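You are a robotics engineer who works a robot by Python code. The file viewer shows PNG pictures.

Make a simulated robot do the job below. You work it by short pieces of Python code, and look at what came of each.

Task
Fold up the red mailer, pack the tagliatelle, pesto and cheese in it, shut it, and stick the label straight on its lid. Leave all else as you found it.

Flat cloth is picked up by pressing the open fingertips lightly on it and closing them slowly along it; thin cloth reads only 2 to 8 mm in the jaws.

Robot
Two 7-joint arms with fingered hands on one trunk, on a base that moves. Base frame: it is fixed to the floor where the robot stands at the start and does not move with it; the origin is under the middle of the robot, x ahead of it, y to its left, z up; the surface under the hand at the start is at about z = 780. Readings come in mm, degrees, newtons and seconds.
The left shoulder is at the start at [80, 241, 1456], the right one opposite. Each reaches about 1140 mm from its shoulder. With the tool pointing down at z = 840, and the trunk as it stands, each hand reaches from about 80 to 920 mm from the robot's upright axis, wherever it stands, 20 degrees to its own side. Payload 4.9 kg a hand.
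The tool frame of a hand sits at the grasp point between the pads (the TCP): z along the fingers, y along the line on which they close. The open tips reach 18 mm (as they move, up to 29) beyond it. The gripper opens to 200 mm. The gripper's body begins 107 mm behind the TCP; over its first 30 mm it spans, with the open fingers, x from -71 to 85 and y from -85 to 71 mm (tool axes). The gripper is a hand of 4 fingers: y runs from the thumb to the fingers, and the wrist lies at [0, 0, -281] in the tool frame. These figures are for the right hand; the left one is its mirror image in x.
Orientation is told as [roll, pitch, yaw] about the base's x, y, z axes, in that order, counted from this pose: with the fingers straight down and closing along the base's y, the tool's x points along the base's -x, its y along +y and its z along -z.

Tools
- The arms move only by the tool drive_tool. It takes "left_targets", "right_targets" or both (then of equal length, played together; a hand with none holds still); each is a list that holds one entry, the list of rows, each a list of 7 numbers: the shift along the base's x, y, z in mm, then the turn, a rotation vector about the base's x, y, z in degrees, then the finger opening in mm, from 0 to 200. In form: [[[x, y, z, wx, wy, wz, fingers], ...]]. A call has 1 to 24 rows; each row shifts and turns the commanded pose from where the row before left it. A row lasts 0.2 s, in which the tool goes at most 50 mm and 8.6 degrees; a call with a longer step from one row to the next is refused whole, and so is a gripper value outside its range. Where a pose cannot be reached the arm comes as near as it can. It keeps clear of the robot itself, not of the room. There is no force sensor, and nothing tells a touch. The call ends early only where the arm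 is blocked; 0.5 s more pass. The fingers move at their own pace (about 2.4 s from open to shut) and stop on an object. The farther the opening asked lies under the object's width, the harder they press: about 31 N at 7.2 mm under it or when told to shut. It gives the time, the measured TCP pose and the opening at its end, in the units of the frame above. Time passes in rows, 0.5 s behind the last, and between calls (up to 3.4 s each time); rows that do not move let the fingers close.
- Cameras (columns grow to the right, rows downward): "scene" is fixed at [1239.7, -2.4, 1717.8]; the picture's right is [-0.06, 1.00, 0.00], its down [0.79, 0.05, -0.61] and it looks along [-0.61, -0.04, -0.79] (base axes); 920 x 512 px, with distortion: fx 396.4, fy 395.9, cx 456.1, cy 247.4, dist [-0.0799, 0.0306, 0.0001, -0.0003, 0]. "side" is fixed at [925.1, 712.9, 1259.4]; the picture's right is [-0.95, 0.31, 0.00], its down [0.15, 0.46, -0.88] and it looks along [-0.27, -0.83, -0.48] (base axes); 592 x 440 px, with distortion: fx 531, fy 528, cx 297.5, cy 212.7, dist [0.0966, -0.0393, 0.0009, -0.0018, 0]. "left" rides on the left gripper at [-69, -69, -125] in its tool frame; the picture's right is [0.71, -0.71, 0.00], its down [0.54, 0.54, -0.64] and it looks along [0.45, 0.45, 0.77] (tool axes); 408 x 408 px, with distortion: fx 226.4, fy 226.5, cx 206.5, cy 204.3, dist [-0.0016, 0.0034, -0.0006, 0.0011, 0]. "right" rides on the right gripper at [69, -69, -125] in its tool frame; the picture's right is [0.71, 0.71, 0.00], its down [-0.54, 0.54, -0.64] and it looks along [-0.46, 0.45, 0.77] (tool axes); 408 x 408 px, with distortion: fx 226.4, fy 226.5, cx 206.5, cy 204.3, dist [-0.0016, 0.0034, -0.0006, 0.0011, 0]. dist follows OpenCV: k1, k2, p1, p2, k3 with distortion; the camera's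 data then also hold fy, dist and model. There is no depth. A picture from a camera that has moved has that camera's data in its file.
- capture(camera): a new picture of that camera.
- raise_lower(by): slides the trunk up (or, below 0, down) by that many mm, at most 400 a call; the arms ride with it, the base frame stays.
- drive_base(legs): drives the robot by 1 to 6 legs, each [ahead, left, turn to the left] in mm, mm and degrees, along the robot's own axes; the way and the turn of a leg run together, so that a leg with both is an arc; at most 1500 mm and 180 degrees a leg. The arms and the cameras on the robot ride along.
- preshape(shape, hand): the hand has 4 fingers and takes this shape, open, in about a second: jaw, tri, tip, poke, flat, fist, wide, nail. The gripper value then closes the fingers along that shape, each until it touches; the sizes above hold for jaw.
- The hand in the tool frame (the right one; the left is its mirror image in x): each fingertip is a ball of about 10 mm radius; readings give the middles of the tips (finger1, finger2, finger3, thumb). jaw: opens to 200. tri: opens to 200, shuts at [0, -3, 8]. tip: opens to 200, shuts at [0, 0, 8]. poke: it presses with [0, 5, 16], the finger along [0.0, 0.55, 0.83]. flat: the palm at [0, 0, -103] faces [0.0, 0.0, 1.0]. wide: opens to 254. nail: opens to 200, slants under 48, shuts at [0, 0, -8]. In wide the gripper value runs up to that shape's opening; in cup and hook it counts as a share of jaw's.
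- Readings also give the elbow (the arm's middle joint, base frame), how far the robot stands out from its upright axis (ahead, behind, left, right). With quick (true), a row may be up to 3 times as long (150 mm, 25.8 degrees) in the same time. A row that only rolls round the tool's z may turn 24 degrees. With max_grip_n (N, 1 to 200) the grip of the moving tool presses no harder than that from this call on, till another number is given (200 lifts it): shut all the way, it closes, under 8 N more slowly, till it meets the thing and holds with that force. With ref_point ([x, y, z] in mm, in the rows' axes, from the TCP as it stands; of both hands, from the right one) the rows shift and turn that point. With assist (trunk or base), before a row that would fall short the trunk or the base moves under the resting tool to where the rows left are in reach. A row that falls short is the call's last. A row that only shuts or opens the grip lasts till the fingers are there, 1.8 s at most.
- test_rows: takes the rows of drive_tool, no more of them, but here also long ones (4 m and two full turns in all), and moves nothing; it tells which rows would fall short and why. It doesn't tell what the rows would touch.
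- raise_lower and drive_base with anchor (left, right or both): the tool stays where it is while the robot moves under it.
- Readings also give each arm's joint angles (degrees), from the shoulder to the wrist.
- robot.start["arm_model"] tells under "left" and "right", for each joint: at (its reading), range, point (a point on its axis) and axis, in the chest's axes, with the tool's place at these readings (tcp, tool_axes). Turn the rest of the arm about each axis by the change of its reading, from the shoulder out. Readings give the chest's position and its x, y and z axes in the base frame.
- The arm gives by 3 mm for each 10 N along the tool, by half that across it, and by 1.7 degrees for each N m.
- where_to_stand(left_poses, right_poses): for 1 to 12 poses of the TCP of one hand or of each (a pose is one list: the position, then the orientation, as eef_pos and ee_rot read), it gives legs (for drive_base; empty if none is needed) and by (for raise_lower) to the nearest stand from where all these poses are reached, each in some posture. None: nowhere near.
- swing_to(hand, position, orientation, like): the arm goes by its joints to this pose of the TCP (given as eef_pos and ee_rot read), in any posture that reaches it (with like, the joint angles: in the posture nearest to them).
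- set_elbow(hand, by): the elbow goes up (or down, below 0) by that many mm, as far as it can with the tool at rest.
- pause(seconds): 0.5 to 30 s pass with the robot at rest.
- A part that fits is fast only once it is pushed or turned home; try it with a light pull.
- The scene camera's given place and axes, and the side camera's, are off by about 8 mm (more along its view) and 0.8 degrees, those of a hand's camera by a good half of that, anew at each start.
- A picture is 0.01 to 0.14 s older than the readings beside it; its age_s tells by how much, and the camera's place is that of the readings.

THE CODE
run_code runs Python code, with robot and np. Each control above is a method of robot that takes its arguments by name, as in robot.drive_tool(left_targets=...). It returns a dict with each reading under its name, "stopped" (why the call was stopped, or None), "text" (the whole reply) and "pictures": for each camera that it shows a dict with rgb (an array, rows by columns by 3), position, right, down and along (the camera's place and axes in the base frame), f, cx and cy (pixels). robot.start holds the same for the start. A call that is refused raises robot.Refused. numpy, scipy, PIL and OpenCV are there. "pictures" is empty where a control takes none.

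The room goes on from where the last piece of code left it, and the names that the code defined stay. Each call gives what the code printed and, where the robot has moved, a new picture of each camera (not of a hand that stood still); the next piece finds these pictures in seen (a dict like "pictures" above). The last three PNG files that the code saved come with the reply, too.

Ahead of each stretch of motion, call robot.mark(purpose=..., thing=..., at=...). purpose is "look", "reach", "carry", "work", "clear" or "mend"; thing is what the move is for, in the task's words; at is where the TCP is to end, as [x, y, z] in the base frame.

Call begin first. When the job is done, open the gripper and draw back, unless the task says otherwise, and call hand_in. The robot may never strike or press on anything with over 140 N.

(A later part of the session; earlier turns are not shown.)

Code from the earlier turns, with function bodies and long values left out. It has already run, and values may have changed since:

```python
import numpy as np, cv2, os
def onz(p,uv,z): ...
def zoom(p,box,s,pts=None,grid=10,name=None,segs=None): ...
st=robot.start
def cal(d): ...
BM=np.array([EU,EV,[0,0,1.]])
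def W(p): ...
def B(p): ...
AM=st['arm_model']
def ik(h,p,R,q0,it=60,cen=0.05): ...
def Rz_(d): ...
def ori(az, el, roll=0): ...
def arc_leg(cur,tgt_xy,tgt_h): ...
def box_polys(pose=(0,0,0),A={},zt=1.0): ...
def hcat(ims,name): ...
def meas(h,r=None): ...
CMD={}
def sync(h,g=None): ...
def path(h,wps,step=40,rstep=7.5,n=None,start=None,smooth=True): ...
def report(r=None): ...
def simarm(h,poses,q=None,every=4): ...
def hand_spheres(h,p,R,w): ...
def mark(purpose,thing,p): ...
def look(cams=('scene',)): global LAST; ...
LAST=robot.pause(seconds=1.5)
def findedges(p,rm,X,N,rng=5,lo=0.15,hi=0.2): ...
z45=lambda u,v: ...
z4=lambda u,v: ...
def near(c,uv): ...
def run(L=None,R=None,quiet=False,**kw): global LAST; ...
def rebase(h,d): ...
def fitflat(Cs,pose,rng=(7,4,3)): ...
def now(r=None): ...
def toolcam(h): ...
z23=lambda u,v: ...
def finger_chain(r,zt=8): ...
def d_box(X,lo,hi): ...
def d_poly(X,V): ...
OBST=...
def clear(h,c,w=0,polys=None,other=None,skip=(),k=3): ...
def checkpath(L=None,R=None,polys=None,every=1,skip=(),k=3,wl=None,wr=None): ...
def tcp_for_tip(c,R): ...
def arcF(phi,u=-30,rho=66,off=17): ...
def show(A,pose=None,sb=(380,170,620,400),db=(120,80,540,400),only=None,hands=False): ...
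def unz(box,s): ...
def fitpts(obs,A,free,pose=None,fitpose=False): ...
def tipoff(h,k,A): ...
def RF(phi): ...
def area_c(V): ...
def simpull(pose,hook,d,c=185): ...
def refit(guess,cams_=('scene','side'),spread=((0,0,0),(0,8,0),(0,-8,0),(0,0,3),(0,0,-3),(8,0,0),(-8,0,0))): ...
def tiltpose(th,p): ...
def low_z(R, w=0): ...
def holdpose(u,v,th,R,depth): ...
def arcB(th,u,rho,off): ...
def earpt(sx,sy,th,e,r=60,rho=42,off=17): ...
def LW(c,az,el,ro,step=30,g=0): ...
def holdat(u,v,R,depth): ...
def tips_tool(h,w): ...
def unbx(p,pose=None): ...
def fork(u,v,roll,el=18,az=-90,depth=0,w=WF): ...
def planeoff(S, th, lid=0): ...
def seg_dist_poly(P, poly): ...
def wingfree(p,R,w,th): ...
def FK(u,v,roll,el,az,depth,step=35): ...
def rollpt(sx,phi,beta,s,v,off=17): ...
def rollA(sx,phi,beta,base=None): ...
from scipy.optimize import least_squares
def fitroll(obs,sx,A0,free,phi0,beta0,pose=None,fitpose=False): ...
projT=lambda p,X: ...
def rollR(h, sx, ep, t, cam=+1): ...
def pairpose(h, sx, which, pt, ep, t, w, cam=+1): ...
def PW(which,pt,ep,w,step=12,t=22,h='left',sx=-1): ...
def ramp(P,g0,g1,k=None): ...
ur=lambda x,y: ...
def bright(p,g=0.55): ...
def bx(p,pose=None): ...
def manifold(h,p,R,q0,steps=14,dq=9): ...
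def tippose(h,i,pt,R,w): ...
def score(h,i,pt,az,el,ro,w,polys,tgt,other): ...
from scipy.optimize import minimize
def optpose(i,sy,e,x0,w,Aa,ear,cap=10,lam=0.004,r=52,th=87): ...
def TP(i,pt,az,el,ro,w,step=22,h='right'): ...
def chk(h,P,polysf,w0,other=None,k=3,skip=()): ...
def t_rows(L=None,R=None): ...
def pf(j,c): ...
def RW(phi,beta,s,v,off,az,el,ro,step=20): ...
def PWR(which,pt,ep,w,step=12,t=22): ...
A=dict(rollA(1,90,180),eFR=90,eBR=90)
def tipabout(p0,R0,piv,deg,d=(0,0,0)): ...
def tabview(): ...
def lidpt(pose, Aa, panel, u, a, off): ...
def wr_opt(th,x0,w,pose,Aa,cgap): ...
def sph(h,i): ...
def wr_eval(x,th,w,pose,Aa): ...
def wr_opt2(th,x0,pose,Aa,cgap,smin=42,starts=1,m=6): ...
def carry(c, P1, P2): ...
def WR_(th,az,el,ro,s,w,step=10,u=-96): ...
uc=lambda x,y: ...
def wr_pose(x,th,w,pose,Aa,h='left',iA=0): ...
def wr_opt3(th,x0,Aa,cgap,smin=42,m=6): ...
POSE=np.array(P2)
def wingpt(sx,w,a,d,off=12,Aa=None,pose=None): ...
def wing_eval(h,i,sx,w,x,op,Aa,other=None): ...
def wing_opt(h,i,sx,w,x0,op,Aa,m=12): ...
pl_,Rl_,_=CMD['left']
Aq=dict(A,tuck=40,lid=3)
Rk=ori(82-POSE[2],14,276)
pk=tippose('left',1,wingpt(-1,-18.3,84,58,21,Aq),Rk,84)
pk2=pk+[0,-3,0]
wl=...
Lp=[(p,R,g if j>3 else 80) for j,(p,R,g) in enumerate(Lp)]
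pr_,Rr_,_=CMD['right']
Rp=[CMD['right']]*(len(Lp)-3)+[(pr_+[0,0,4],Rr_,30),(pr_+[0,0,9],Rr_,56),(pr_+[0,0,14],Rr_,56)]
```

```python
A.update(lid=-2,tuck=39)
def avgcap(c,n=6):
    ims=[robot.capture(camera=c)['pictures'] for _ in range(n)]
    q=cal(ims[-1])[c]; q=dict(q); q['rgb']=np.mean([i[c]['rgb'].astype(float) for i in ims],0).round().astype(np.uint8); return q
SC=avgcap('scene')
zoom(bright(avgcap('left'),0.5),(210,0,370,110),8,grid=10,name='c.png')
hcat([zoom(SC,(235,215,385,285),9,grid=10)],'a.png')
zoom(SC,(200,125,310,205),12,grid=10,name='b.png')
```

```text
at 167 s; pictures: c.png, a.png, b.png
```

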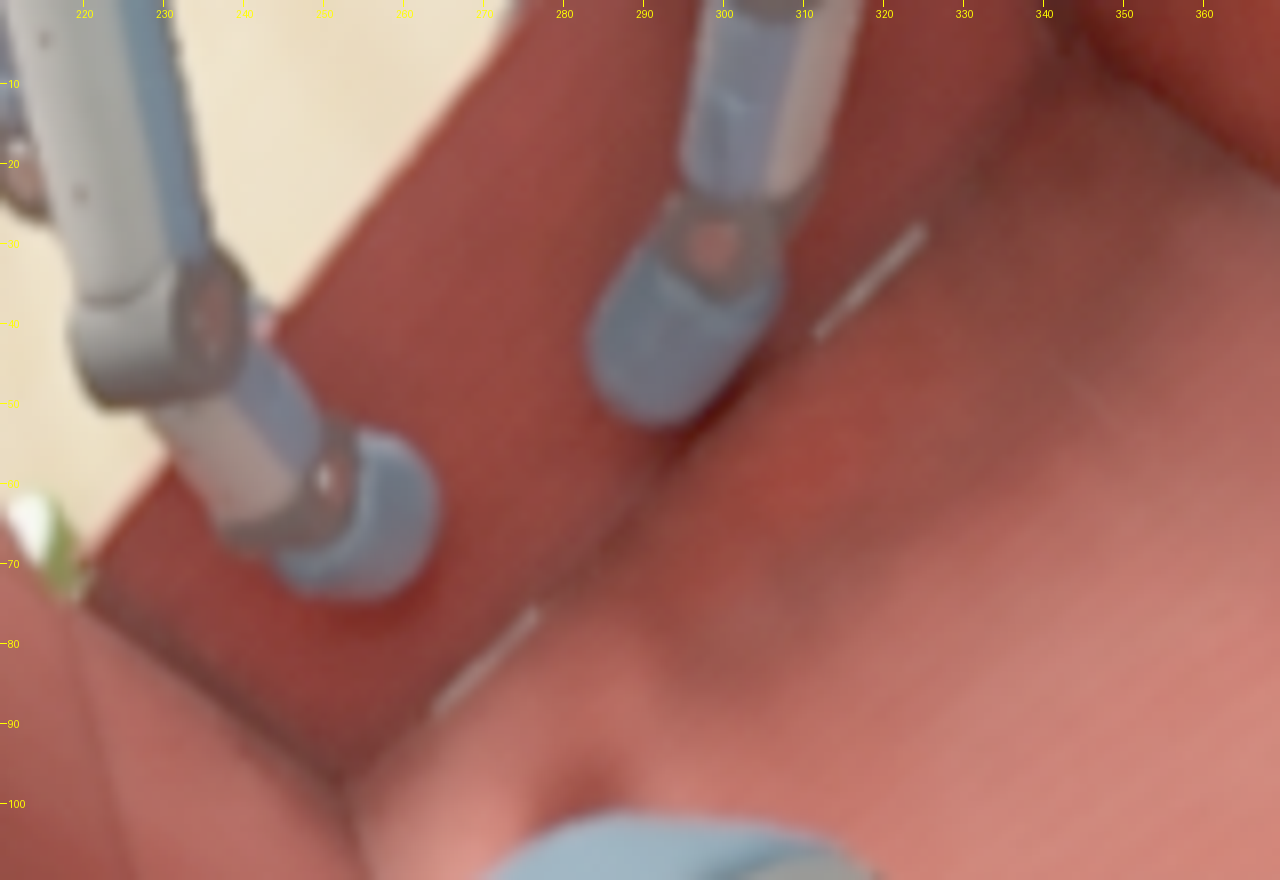

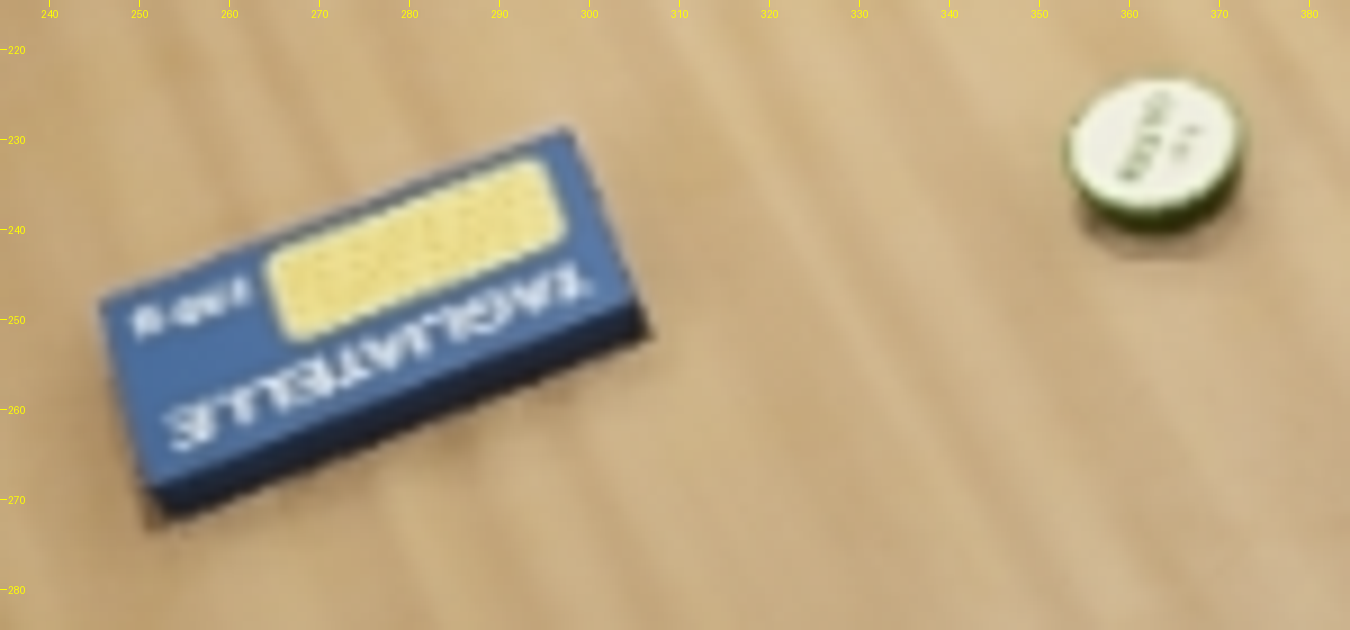

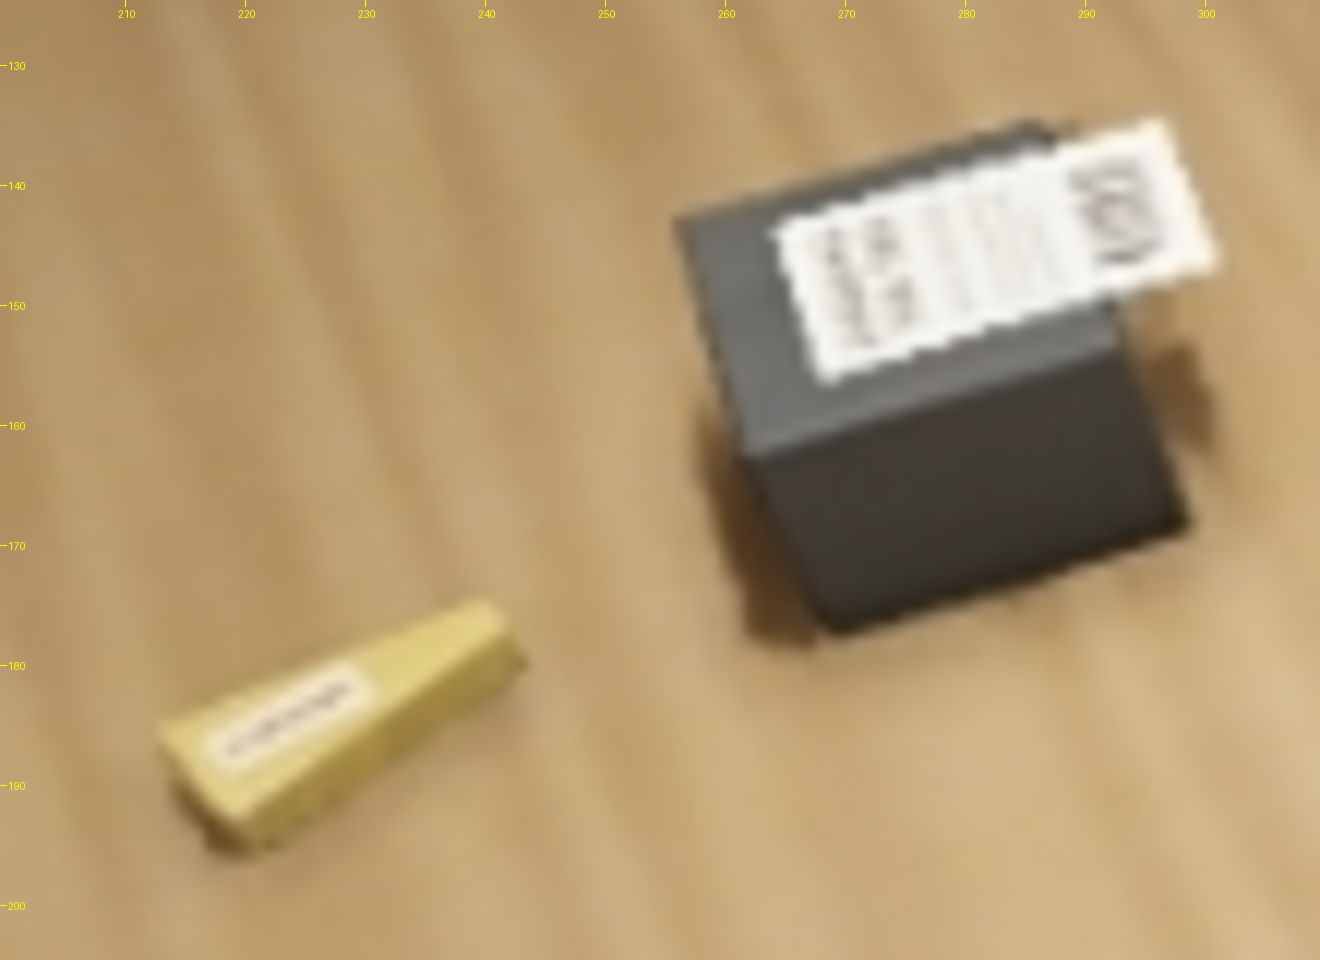

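```python
u1=unz((235,215,385,285),9); u2=unz((200,125,310,205),12)
def cuboid(x):
    cu,cv,a,L,Wd,H=x; Q=Rz_(a)
    return np.array([[cu,cv,0]])+np.array([[sx*Wd/2,sy*L/2,z] for z in(H,0) for sx,sy in((-1,-1),(1,-1),(1,1),(-1,1))])@Q.T
def fitcub(obs,x0):
    s=least_squares(lambda x:np.concatenate([projT(c,cuboid(x)[i])-uv for c,i,uv in obs]),x0); print(s.x.round(1),s.fun.round(1)); return s.x
TG=fitcub([(SC,0,u1(638,296)),(SC,1,u1(570,125)),(SC,2,u1(97,302)),(SC,3,u1(145,487)),(SC,4,u1(654,336)),(SC,7,u1(168,524))],[435,365,0,155,85,30])
DP=fitcub([(SC,0,u2(1128,345)),(SC,1,u2(1040,118)),(SC,2,u2(671,218)),(SC,3,u2(745,460)),(SC,4,u2(1193,530)),(SC,7,u2(826,640))],[830,225,0,115,115,70])
lab=B(onz(SC,[u2(1224,270),u2(1168,115),u2(768,226),u2(820,388)],780+DP[5]+1)); print('label',lab.round(1),[round(np.linalg.norm(lab[i]-lab[(i+1)%4]),1) for i in range(4)])
# cheese
def wedge(x):
    cu,cv,a,L,w0,w1,H=x; Q=Rz_(a)
    return np.array([[cu,cv,0]])+np.array([[sx*(w0 if sy<0 else w1)/2,sy*L/2,z] for z in(H,0) for sx,sy in((-1,-1),(1,-1),(1,1),(-1,1))])@Q.T
obs=[(0,u2(512,622)),(1,u2(487,595)),(2,u2(153,730)),(3,u2(232,822)),(4,u2(530,664)),(7,u2(256,856))]
s=least_squares(lambda x:np.concatenate([projT(SC,wedge(x)[i])-uv for i,uv in obs]),[800,410,0,100,15,50,25]); CH=s.x; print('cheese',CH.round(1),s.fun.round(1))
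# pesto
for H in(16,20,24):
    q=B(onz(SC,[u1(1064,155),u1(1246,130),u1(1163,73),u1(1146,214)],780+H)); print(H,q.mean(0).round(1),np.linalg.norm(q[0]-q[1]).round(1),np.linalg.norm(q[2]-q[3]).round(1),projT(SC,np.r_[q[3,:2],0]),u1(1150,237))
```

```text
[438.3 369.   -5.6 160.   83.2  20.5] [-0.1  0.2  0.1  0.1 -0.2 -0.  -0.  -0.   0.1 -0.1  0.2 -0.1]
[826.5 227.3  -7.3 108.5 120.8  68.2] [-0.2  0.1 -0.1 -0.2  0.2  0.1 -0.2  0.   0.1 -0.2  0.1  0.1]
label [[775.6 145.6  69.2]
 [856.2 133.5  69.2]
 [872.6 250.8  69.2]
 [790.7 260.8  69.2]] [np.float64(81.5), np.float64(118.5), np.float64(82.6), np.float64(116.2)]
cheese [812.9 412.2  11.6  94.5  16.2  51.7  14.9] [-0.   0.1 -0.1  0.2 -0.  -0.   0.  -0.2  0.2 -0.2 -0.   0.1]
16 [358.6 121.8  16. ] 61.2 62.2 [362.8 241.6] (362.3333333333333, 240.88888888888889)
20 [355.2 122.7  20. ] 61.0 61.9 [363.  242.5] (362.3333333333333, 240.88888888888889)
24 [351.8 123.6  24. ] 60.7 61.6 [363.2 243.3] (362.3333333333333, 240.88888888888889)
at 167 s; pictures: none, as the robot has not moved
```

```python
SP=cal(robot.start['pictures']); print(SP.keys())
def wire(V):
    E=[(0,1),(1,2),(2,3),(3,0),(4,5),(5,6),(6,7),(7,4),(0,4),(1,5),(2,6),(3,7)]; return [V[list(e)] for e in E]
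def circ(c,r,z): a=np.linspace(0,2*np.pi,25); return np.c_[c[0]+r*np.cos(a),c[1]+r*np.sin(a),np.full(25,z)]
def itemsegs(c): return [projT(c,s) for s in wire(cuboid(TG))+wire(wedge(CH))+wire(cuboid(DP))+[np.r_[lab,lab[:1]],circ(PS,PS[2]/2,0),circ(PS,PS[2]/2,PS[3])]]
PS=np.array([358.6,121.8,61.5,16])
zoom(SP['side'],(230,65,430,175),8,segs=itemsegs(SP['side']),name='a.png')
zoom(SP['side'],(230,65,430,175),8,name='b.png')
```

```text
dict_keys(['scene', 'right', 'left', 'side'])
at 167 s; pictures: a.png, b.png
```

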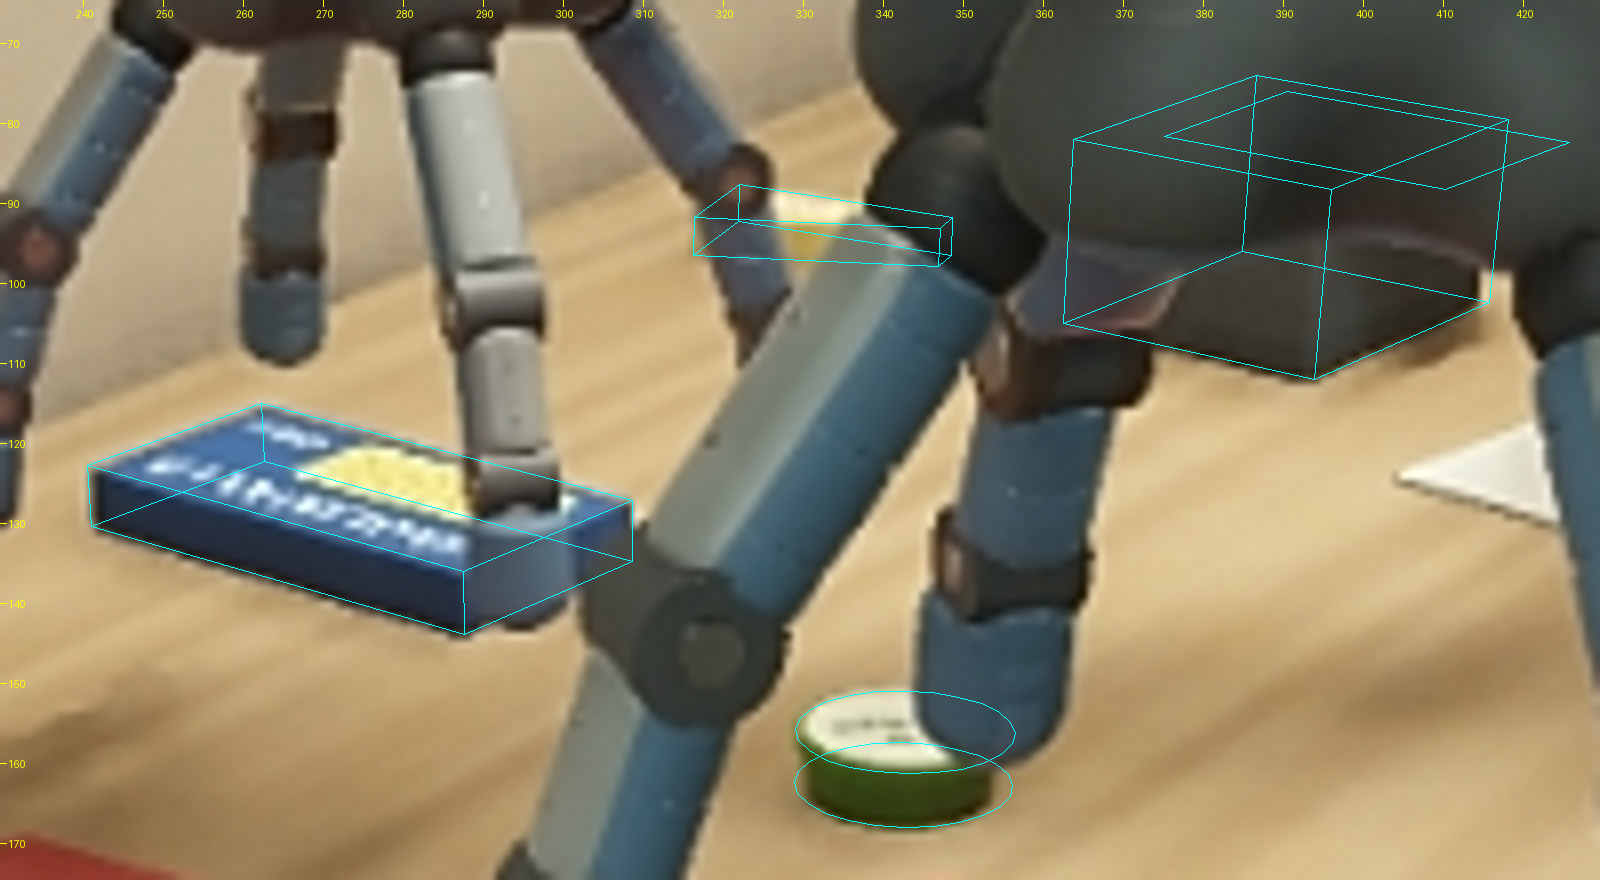

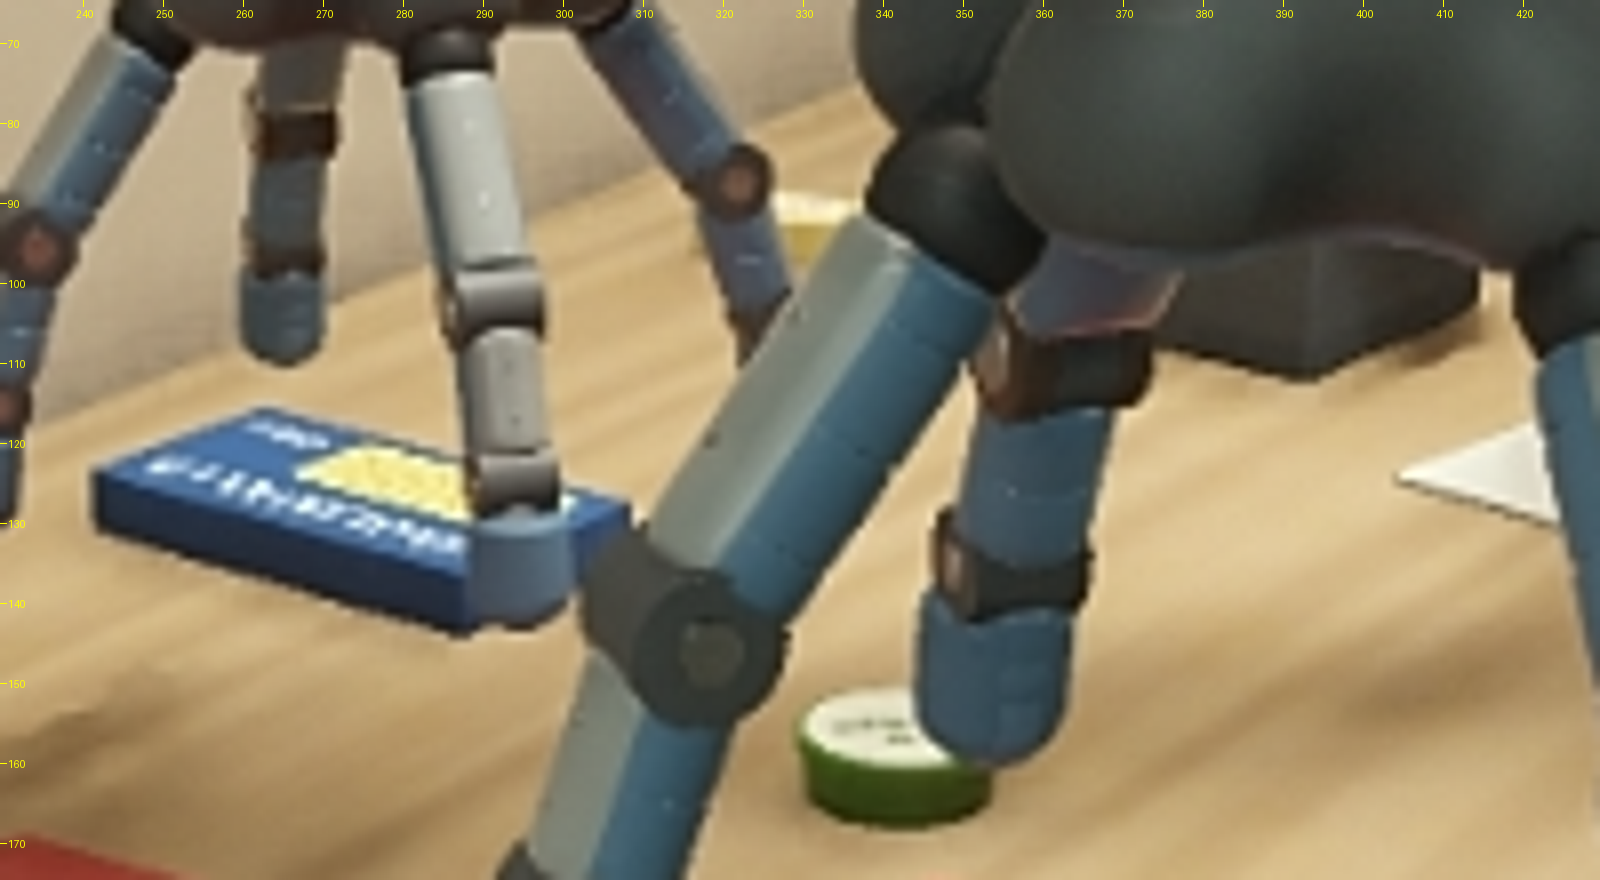

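```python
PS=np.array([357.3,122.8,60.5,17])
SD=avgcap('side')
a=zoom(SC,(290,35,390,185),7,grid=10); b=zoom(SD,(395,0,555,150),7,grid=10)
hcat([a,b],'a.png')
```

```text
at 167 s; pictures: a.png
```

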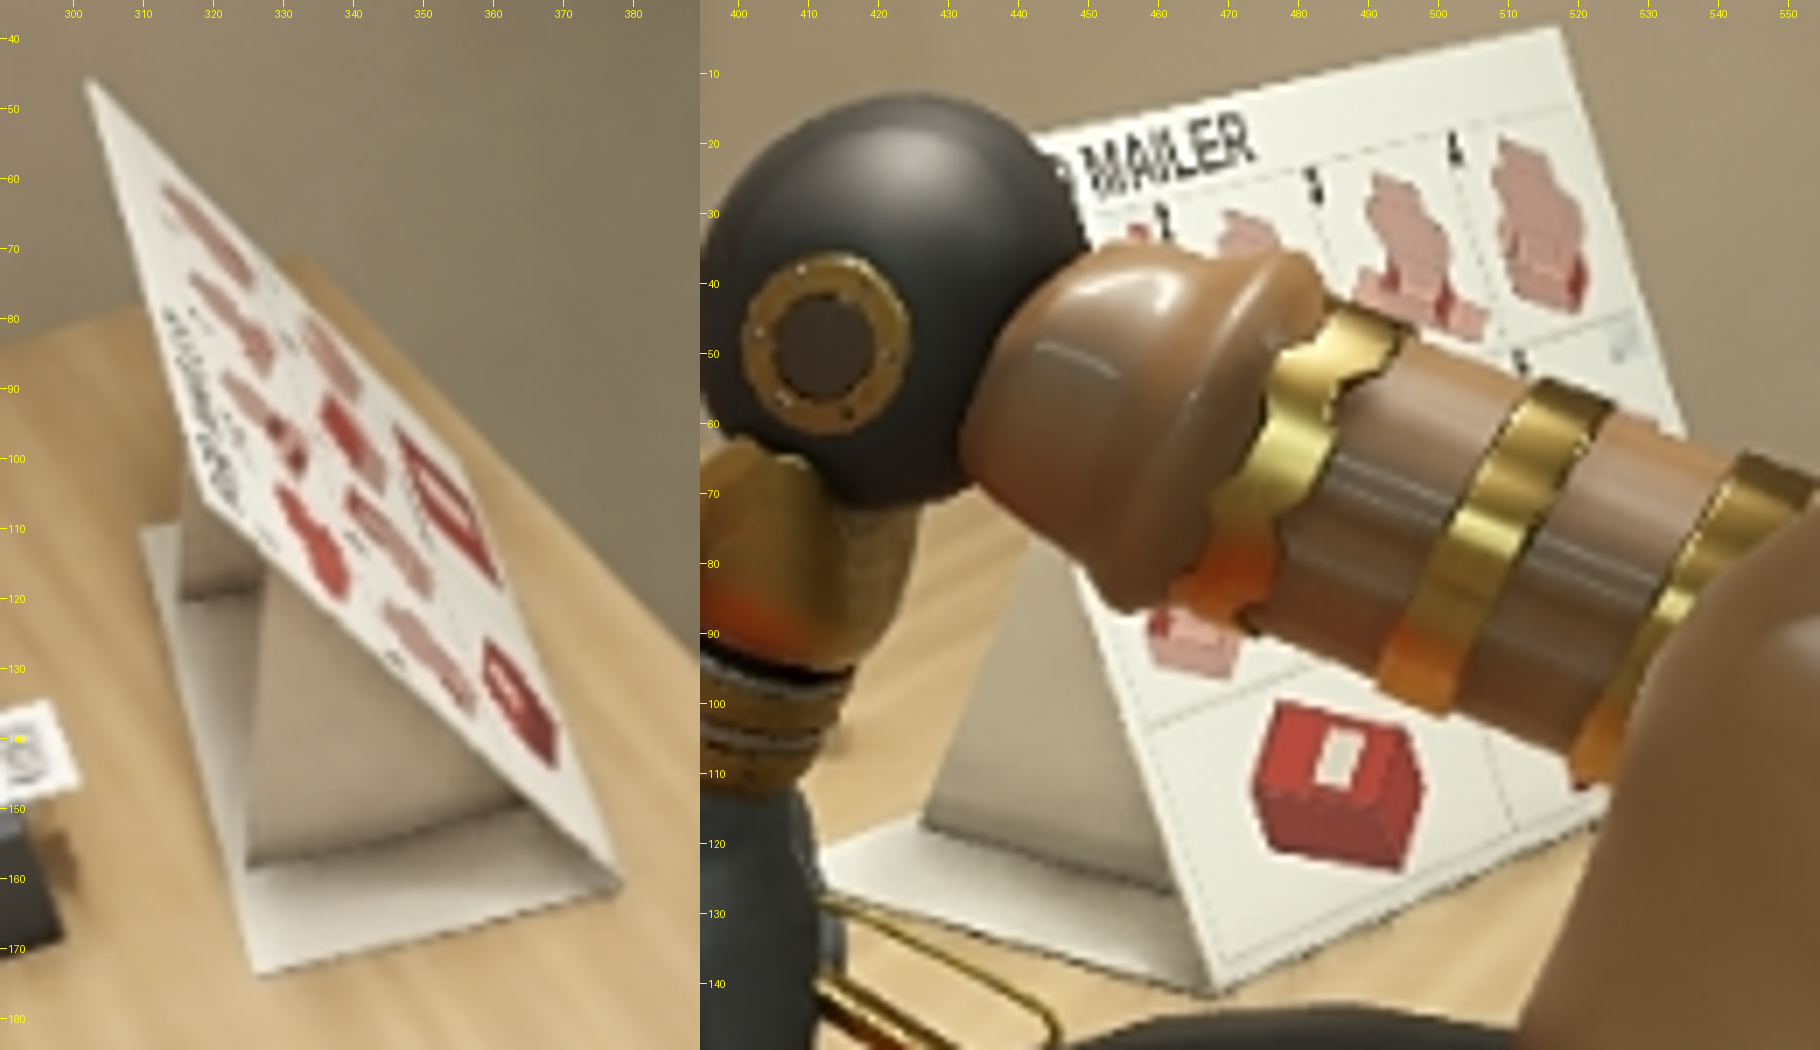

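```python
u3=unz((290,35,390,185),7); u4=lambda x,y:unz((395,0,555,150),7)(x-700,y)
def cardpts(x):
    u0,v0,a,Wd,dep,vt,zt,us,vs,us2=x; Q=Rz_(a)
    return np.array([u0,v0,0])+np.array([[0,0,2],[Wd,0,2],[Wd,vt,zt],[0,vt,zt],[0,dep,2],[Wd,dep,2],[us,vs,3],[us2,vs,3]])@Q.T
obs=[(SC,0,u3(624,885)),(SC,1,u3(462,462)),(SC,2,u3(85,76)),(SC,3,u3(203,495)),(SC,4,u3(255,976)),(SC,5,u3(140,528)),(SC,6,u3(246,866)),(SC,7,u3(178,603)),(SD,0,u4(1218,994)),(SD,2,u4(1558,26)),(SD,6,u4(920,826))]
s=least_squares(lambda x:np.concatenate([projT(c,cardpts(x)[i])-uv for c,i,uv in obs]),[625,-100,0,450,190,130,265,80,170,350]); CD=cardpts(s.x); print(s.x.round(1),s.fun.round(1)); print(CD.round())
CARD={'cardface':CD[[0,1,2,3]],'cardfoot':CD[[0,1,5,4]]}
for k,i in(('strut1',6),('strut2',7)):
    f_=np.linalg.norm((CD[i]-CD[4])[:2]@Rz_(s.x[2])[:2,:1])/s.x[3]; b0=CD[0]+(CD[1]-CD[0])*f_; t0=CD[3]+(CD[2]-CD[3])*f_; CARD[k]=np.array([b0,CD[i],b0+(t0-b0)*0.85])
def chest_at(u,v,hd,z=1456):
    # chest axes/position in the table frame
    Q=Rz_(hd); Ax=np.array([Q@[0,1,0],Q@[-1,0,0],[0,0,1.]]); return Ax,np.array([u,v,z-780])+Q@[-6,0,0]
print(B(LAST['chest position']),B(np.r_[LAST['robot x, y, heading'][:2],780]),np.array(LAST['chest axes'])@BM.T)
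def ikT(h,p,R,stand,seeds):
    Ax,c=chest_at(*stand); best=None; rg=np.array(AM[h]['range'])
    for q0 in seeds:
        q,ep,er,pts=ik(h,Ax@(p-c),Ax@R,q0,it=60,cen=0.1); m=np.minimum(q-rg[:,0],rg[:,1]-q).min()
        sc=ep+3*er-min(m,20)
        if best is None or sc<best[0]: best=(sc,q,ep,er,pts@Ax+c,m)
    return best[1:]
def armclear(pts):
    X=np.concatenate([np.linspace(pts[0],pts[3],10),np.linspace(pts[3],pts[5],10)]); return round(min(d_poly(X,V).min() for V in CARD.values())-60)
qL,qR=LAST['left_joint angles'],LAST['right_joint angles']
sR=[qR,[0,0,0,80,0,-60,0],[-50,10,40,70,0,-60,0],[10,4,3,83,71,-102,-16]]; sL=[qL,[0,0,0,80,0,-60,0]]
T_R={'tagl':([438,369,20],ori(0,88,-50)),'pesto':([357,123,20],ori(0,88,-45)),'cheese':([813,412,20],ori(0,87,-57)),'place':([18,-18,20],ori(0,86,-45)),'placeT':([18,-18,20],ori(0,87,45)),
     'wingR':([190,45,163],ori(-80,14,84)),'wingR2':([130,-35,163],ori(-80,14,84)),'stop':([40,100,50],ori(-110,50,45)),'label':([800,140,70],ori(85,12,45))}
T_L={'wingL':([-147,63,163],ori(85,14,276)),'wingL2':([-95,-24,163],ori(85,14,276)),'tuck':([10,-110,130],ori(55,25,276))}
for stand in[(260,-420,22),(250,-420,12),(280,-420,10),(230,-420,28)]:
    print('stand',stand)
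    for h,TT,sd in(('right',T_R,sR),('left',T_L,sL)):
        for k,(p,R) in TT.items():
            q,ep,er,pts,m=ikT(h,np.array(p,float),R,stand,sd); print('  ',k,q.round().astype(int).tolist(),round(ep),round(er),'margin',round(m),'elbow',pts[3].round().astype(int).tolist(),'card',armclear(pts))
```

```text
[633.4 -73.4 -13.4 418.3 191.3 151.7 263.   82.  181.2 331. ] [ 0.3  0.1 -0.3 -0.   0.3  0.4  0.   0.5 -0.2 -0.3  0.1 -0.2  0.2  0.3  0.1 -0.   0.1 -0.3 -0.  -0.7  0.  -0.6]
[[ 633.  -73.    2.]
 [1040. -170.    2.]
 [1075.  -23.  263.]
 [ 668.   74.  263.]
 [ 678.  113.    2.]
 [1085.   16.    2.]
 [ 755.   84.    3.]
 [ 997.   26.    3.]]
[  40.9 -668.8  675.9] [  49.  -672.7    0. ] [[ 0.  1. -0.]
 [-1.  0. -0.]
 [-0.  0.  1.]]
stand (260, -420, 22)
   tagl [61, 36, -69, 76, 33, -90, -24] 0 0 margin 25 elbow [596, -24, 326] card 62
   pesto [-84, -34, 62, 114, 29, -94, 6] 0 0 margin 21 elbow [667, -163, 296] card 115
   cheese [45, 46, 17, 37, -11, -80, -91] 0 0 margin 35 elbow [599, 55, 397] card 68
   place [-63, 5, 24, 100, -6, -103, 15] 0 0 margin 12 elbow [375, -238, 234] card 314
   placeT [-66, 5, 28, 100, -5, -103, 104] 0 0 margin 12 elbow [372, -239, 235] card 317
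   wingR [-23, -31, 26, 118, 87, -59, 2] 0 0 margin 29 elbow [602, -389, 273] card 145
   wingR2 [1, -35, 2, 123, 76, -61, 0] 0 0 margin 24 elbow [532, -471, 287] card 223
   stop [-32, 4, 26, 96, 38, -93, -33] 0 0 margin 22 elbow [402, -205, 234] card 273
   label [54, -8, -17, 89, -83, -69, 139] 0 0 margin 33 elbow [427, -274, 228] card 90
   wingL [56, 45, -84, 62, 121, -94, -23] 0 0 margin 21 elbow [-302, -335, 366] card 923
   wingL2 [76, 41, -98, 82, 117, -89, -17] 0 0 margin 26 elbow [-290, -442, 337] card 930
   tuck [-34, -33, 34, 119, 81, -74, 3] 0 0 margin 28 elbow [-65, -647, 282] card 824
stand (250, -420, 12)
   tagl [7, 27, 4, 68, -2, -94, -49] 0 0 margin 21 elbow [447, -56, 299] card 168
   pesto [-81, -12, 69, 109, 10, -103, -18] 0 0 margin 12 elbow [539, -254, 236] card 187
   cheese [34, 60, 46, 11, -40, -66, -89] 0 0 margin 9 elbow [644, 63, 480] card 128
   place [-67, 9, 22, 96, -7, -102, 11] 0 0 margin 13 elbow [362, -261, 241] card 339
   placeT [-70, 9, 25, 95, -7, -102, 100] 0 0 margin 13 elbow [358, -263, 242] card 343
   wingR [-35, -26, 29, 115, 85, -61, 4] 0 0 margin 32 elbow [597, -392, 258] card 145
   wingR2 [-5, -30, 0, 120, 74, -64, 2] 0 0 margin 27 elbow [518, -478, 268] card 223
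   stop [-23, 9, 7, 90, 39, -92, -33] 0 0 margin 23 elbow [405, -204, 242] card 273
   label [61, -4, -37, 85, 97, 72, -40] 0 0 margin 43 elbow [447, -279, 228] card 85
   wingL [76, 44, -90, 71, 121, -92, -20] 0 0 margin 23 elbow [-315, -343, 355] card 914
   wingL2 [92, 49, -111, 89, 125, -82, -20] 0 0 margin 15 elbow [-332, -437, 370] card 917
   tuck [-18, -38, 30, 122, 82, -74, -1] 0 0 margin 25 elbow [-55, -642, 301] card 822
stand (280, -420, 10)
   tagl [-32, 49, 81, 66, -48, -79, -74] 0 0 margin 36 elbow [301, -22, 390] card 263
   pesto [7, -1, -16, 107, -1, -104, -27] 0 0 margin 11 elbow [486, -275, 229] card 213
   cheese [33, 52, 5, 25, -3, -74, -82] 0 0 margin 23 elbow [649, 40, 434] card 89
   place [4, 32, -82, 90, 28, -94, 44] 0 0 margin 21 elbow [432, -66, 303] card 211
   placeT [-2, 24, -67, 90, 19, -98, 124] 0 0 margin 17 elbow [422, -122, 274] card 233
   wingR [-39, -23, 28, 114, 82, -58, 7] 0 0 margin 33 elbow [619, -384, 251] card 142
   wingR2 [-41, -29, 15, 119, 76, -45, 10] 0 0 margin 28 elbow [647, -413, 266] card 213
   stop [9, 15, -39, 86, 47, -83, -25] 0 0 margin 32 elbow [470, -161, 253] card 210
   label [41, -3, -25, 84, -81, -78, 141] 0 0 margin 31 elbow [489, -285, 228] card 76
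   wingL [77, 46, -91, 68, 123, -94, -23] 0 0 margin 21 elbow [-297, -333, 368] card 889
   wingL2 [93, 51, -111, 86, 127, -84, -23] 0 0 margin 14 elbow [-315, -430, 384] card 892
   tuck [-19, -39, 35, 120, 86, -76, -2] 0 0 margin 27 elbow [-39, -635, 305] card 819
stand (230, -420, 28)
   tagl [-16, 47, 89, 80, -46, -82, -89] 0 0 margin 33 elbow [207, 22, 373] card 296
   pesto [-72, -41, 57, 117, 32, -90, 7] 0 0 margin 25 elbow [670, -158, 326] card 120
   cheese [54, 49, 23, 32, -16, -77, -96] 0 0 margin 30 elbow [577, 76, 414] card 91
   place [-9, -2, -24, 107, -4, -104, 15] 0 0 margin 11 elbow [375, -236, 228] card 310
   placeT [5, -2, -37, 107, -4, -104, 104] 0 0 margin 11 elbow [372, -236, 228] card 313
   wingR [-1, -32, 23, 119, 87, -71, -2] 0 0 margin 28 elbow [514, -411, 275] card 148
   wingR2 [8, -40, 7, 125, 81, -65, -5] 0 0 margin 22 elbow [495, -479, 305] card 223
   stop [-5, -1, 7, 101, 40, -95, -34] 0 0 margin 20 elbow [388, -211, 229] card 284
   label [57, -8, -8, 90, -82, -63, 138] 0 0 margin 34 elbow [385, -261, 228] card 96
   wingL [45, 44, -80, 61, 119, -93, -21] 0 0 margin 22 elbow [-313, -341, 359] card 949
   wingL2 [66, 39, -94, 82, 115, -88, -15] 0 0 margin 27 elbow [-302, -446, 325] card 956
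   tuck [-36, -29, 29, 119, 77, -75, 5] 0 0 margin 28 elbow [-69, -650, 267] card 824
at 167 s; pictures: none, as the robot has not moved
```

```python
OBST['card']=([633,-170,0],[1085,-60,60]); OBST['tagl']=([389,286,0],[488,453,21]); OBST['pesto']=([327,92,0],[388,153,18]); OBST['cheese']=([778,360,0],[832,465,16]); OBST['disp']=([760,166,0],[893,289,70])
def scene_polys(): return dict(box_polys(POSE,A)[0],**CARD)
HEAD_=-51.7
cur=np.array(LAST['robot x, y, heading'],float); cT=np.r_[B(np.r_[cur[:2],780])[:2],cur[2]-HEAD_]; print(cT)
tT=np.array([235,-425,25.]); leg=arc_leg(cur,W([tT[0],tT[1],0])[:2],tT[2]+HEAD_); print(leg)
def along(f):
    th=np.radians(leg[2]*f); h0=np.radians(cT[2]+90); k=np.sinc(th/2/np.pi)
    a=h0+th/2; d=f*k*(leg[0]*np.array([np.cos(a),np.sin(a)])+leg[1]*np.array([-np.sin(a),np.cos(a)])); return np.r_[cT[:2]+d,cT[2]+leg[2]*f]
print(along(1))
pr_,Rr_,_=CMD['right']
Rs=ori(14,80,-40)
wr=[(pr_+[2,-2,58],Rr_,56,30),(np.array([215,-48,150]),ori(4,72,-43),80,42),(np.array([385,-72,165]),Rs,150,45)]
Rp=path('right',wr); chk('right',Rp,scene_polys(),56); simarm('right',Rp); t_rows(R=Rp)
for f in np.linspace(0,1,9):
    c=carry(Rp[-1],cT,along(f)); print(along(f).round(),c[0].round(),clear('right',c,150,scene_polys(),None,skip=('trunk',)),ikT('left',*meas('left'),along(f),[qL])[0].round())
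```

```text
[  49.  -672.7   -2. ]
[np.float64(207.61459887992746), np.float64(-233.78406985088216), np.float64(27.0)]
[ 235. -425.   25.]
0 [145, -15, 93] 56 [('R', 10), ('bR', 11), ('iR', 13)]
1 [146, -17, 118] 56 [('iR', 16), ('bR', 16), ('R', 17)]
2 [171, -30, 137] 70 [('bR', 23), ('iR', 23), ('R', 25)]
3 [214, -48, 150] 80 [('bR', 43), ('R', 43), ('eFR', 47)]
4 [253, -57, 156] 94 [('wR', 60), ('R', 68), ('bR', 68)]
5 [294, -64, 161] 108 [('wR', 68), ('bR', 98), ('R', 98)]
6 [338, -70, 164] 122 [('wR', 93), ('bR', 132), ('R', 132)]
7 [385, -72, 165] 136 [('wR', 131), ('table', 136), ('pesto', 166)]
  right 3 [-77.  26.  81. 114. -24. -97. -56.] 0 0 elbow [ 103. -511.  276.]
  right 7 [-52.  62. 102. 113. -51. -85. -92.] 0 0 elbow [  12. -322.  456.]
8 rows: every row is in reach
[  49. -673.   -2.] [385. -72. 165.] [('wR', 127), ('table', 135), ('R', 163)] [ 47.  37. -55.  55. 107. -85. -15.]
[  78. -647.    1.] [378. -27. 165.] [('wR', 103), ('table', 135), ('pesto', 147)] [ 48.  38. -58.  55. 108. -86. -16.]
[ 106. -619.    5.] [369.  17. 165.] [('wR', 88), ('table', 135), ('pesto', 140)] [ 48.  39. -61.  56. 110. -87. -17.]
[ 132. -590.    8.] [357.  60. 165.] [('wR', 77), ('table', 135), ('R', 139)] [ 49.  39. -65.  57. 112. -88. -17.]
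[ 157. -560.   12.] [343. 103. 165.] [('wR', 46), ('lid', 120), ('R', 127)] [ 49.  40. -68.  58. 113. -89. -18.]
[ 179. -528.   15.] [326. 144. 165.] [('wR', 29), ('lid', 103), ('tuck', 115)] [ 49.  41. -71.  59. 115. -90. -19.]
[ 200. -495.   18.] [307. 185. 165.] [('wR', 36), ('lid', 94), ('tuck', 105)] [ 50.  42. -74.  60. 116. -91. -20.]
[ 218. -460.   22.] [286. 225. 165.] [('wR', 64), ('lid', 96), ('tuck', 106)] [ 50.  43. -78.  61. 118. -92. -20.]
[ 235. -425.   25.] [262. 263. 165.] [('wR', 85), ('lid', 110), ('tuck', 117)] [ 50.  44. -81.  62. 119. -92. -21.]
at 167 s; pictures: scene, side
```

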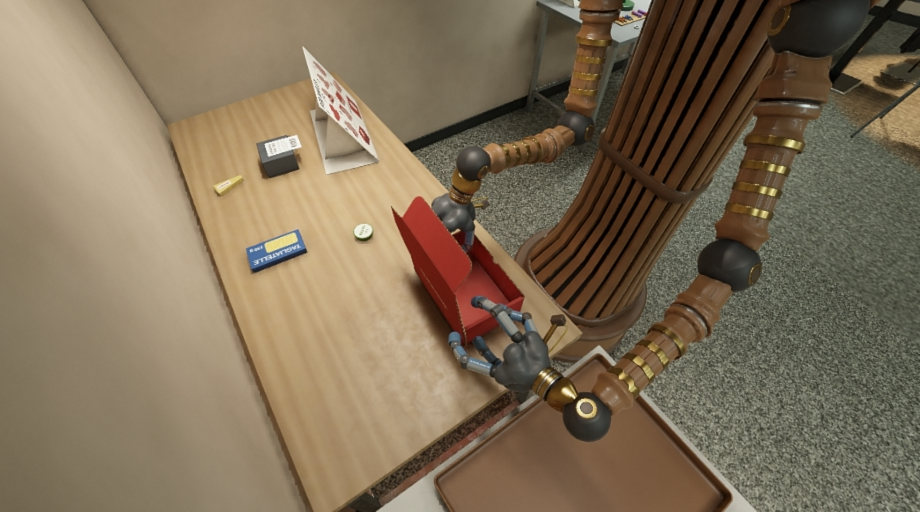

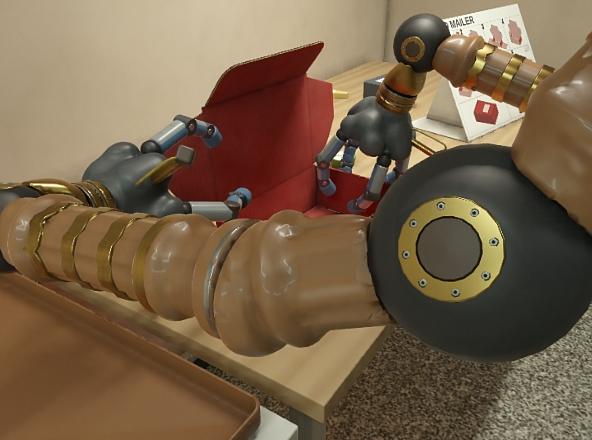

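```python
Rs=ori(14,70,-38)
wr=[(pr_+[2,-2,58],Rr_,56,30),(np.array([225,-45,138]),ori(4,68,-43),90,44),(np.array([430,-68,115]),Rs,150,46)]
Rp=path('right',wr); chk('right',Rp,scene_polys(),56,k=2); simarm('right',Rp)
for f in np.linspace(0,1,9):
    c=carry(Rp[-1],cT,along(f)); print(c[0].round(),clear('right',c,150,scene_polys(),None,skip=('trunk',)))
mark('reach','tagliatelle',[438,369,20])
run(None,Rp)
```

```text
0 [145, -15, 91] 56 [('bR', 10), ('R', 10)]
1 [146, -16, 114] 56 [('R', 14), ('bR', 14)]
2 [159, -22, 127] 70 [('bR', 17), ('iR', 17)]
3 [199, -38, 136] 84 [('bR', 21), ('R', 21)]
4 [238, -47, 138] 98 [('R', 43), ('bR', 43)]
5 [275, -54, 138] 112 [('wR', 54), ('bR', 66)]
6 [312, -59, 136] 126 [('wR', 68), ('R', 92)]
7 [350, -64, 132] 140 [('table', 93), ('wR', 95)]
8 [389, -67, 126] 150 [('table', 85), ('wR', 129)]
9 [430, -68, 115] 150 [('table', 74), ('pesto', 130)]
  right 3 [-71.  12.  65. 113. -13. -95. -42.] 0 0 elbow [ 197. -528.  242.]
  right 7 [-63.   7.  72. 116.  -6. -98. -44.] 0 0 elbow [ 242. -534.  235.]
  right 9 [-55.  12.  77. 113.  -8. -96. -51.] 0 0 elbow [ 227. -509.  241.]
[430. -68. 115.] [('table', 74), ('pesto', 130), ('cardface', 131)]
[423. -21. 115.] [('table', 74), ('pesto', 108), ('cardface', 137)]
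[413.  26. 115.] [('table', 74), ('pesto', 102), ('wR', 133)]
[401.  72. 115.] [('table', 74), ('pesto', 84), ('wR', 110)]
[386. 117. 115.] [('pesto', 65), ('table', 74), ('wR', 85)]
[368. 161. 115.] [('pesto', 65), ('wR', 72), ('table', 74)]
[348. 204. 115.] [('pesto', 59), ('table', 74), ('wR', 77)]
[325. 246. 115.] [('pesto', 69), ('table', 74), ('tagl', 94)]
[300. 287. 115.] [('tagl', 72), ('table', 74), ('pesto', 99)]
left pos [-146.7   63.8  163.2] err [ 2.5  0.6 -2.6] roterr [ 0.5  0.3 -0.2] azelroll [ 84.7  14.2 -83.5] w 98.6 q [48.6, 36.2, -54.6, 57.9, 105.3, -85.3, -13.8] elbow [-379. -369.  333.]
   tips [[-123.1, 58.7, 218.6], [-143.1, 123.7, 167.8], [-153.8, 69.8, 103.4], [-135.3, 4.8, 155.0]]
right pos [431.8 -66.2 114.5] err [ 1.8  1.8 -0.5] roterr [-0.2  0.2 -0. ] azelroll [ 13.6  70.2 -37.6] w 146.0 q [-55.1, 11.7, 76.7, 113.3, -7.4, -96.1, -51.2] elbow [ 230. -510.  240.]
   tips [[356.6, -95.3, 89.6], [396.7, 10.0, 129.7], [508.9, -32.7, 124.9], [467.5, -137.0, 84.1]]
t 169.3 stopped None chest z 1456.4 {"right joints allow a turn about the tool's z of": [320.0, -130.0]}
at 169 s; pictures: scene, right, side
```

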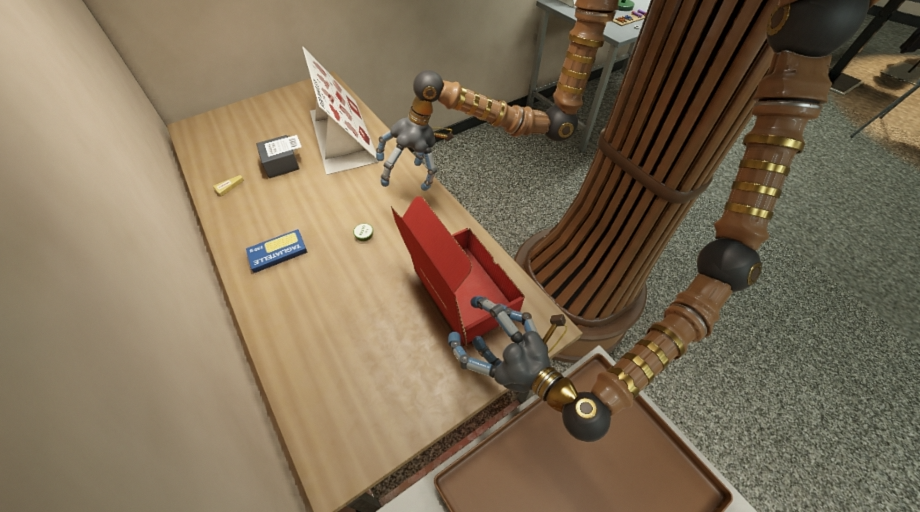

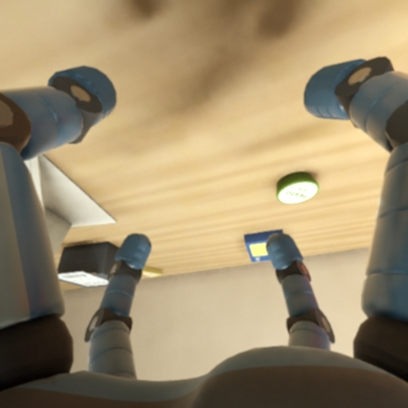

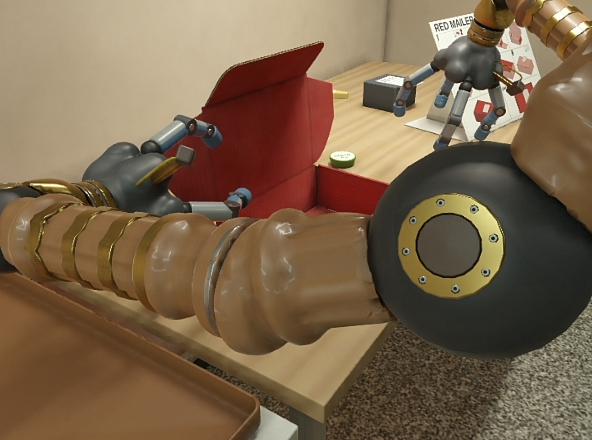

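```python
mark('reach','tagliatelle',[300,287,115])
LAST=robot.drive_base(legs=[[float(x) for x in leg]],anchor='left')
print(LAST['stopped'],{k:v for k,v in LAST.items() if k not in st and k!='text'})
sync('left'); sync('right'); report()
cur=np.array(LAST['robot x, y, heading'],float); cT=np.r_[B(np.r_[cur[:2],780])[:2],cur[2]-HEAD_]; print(cT)
C=look(['scene','side','left','right'])
show(A,POSE,sb=(360,170,560,370),db=(150,10,450,310))
zoom(C['right'],(0,0,408,408),3,segs=itemsegs(C['right']),name='c.png',grid=20)
```

```text
None {}
left pos [-150.5   59.1  164.5] err [0. 0. 0.] roterr [0. 0. 0.] azelroll [ 84.3  14.3 -83.7] w 98.6 q [47.8, 33.3, -61.6, 66.2, 103.1, -101.4, -15.6] elbow [-263. -349.  311.]
   tips [[-126.8, 54.4, 219.9], [-147.4, 119.1, 168.9], [-157.7, 64.9, 104.7], [-138.6, 0.2, 156.4]]
right pos [295.1 289.2 115.9] err [0. 0. 0.] roterr [0. 0. 0.] azelroll [-13.1  70.2 -38.2] w 146.0 q [-55.4, 11.5, 76.7, 113.4, -7.6, -96.0, -50.9] elbow [ 320. -199.  239.]
   tips [[241.7, 229.0, 90.7], [228.9, 340.9, 130.9], [348.2, 354.4, 126.5], [359.4, 242.8, 85.6]]
t 180.8 stopped None chest z 1456.6 {}
[ 228.9 -427.3   25.6]
at 181 s; pictures: scene, right, left, side, a.png, b.png, c.png
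```

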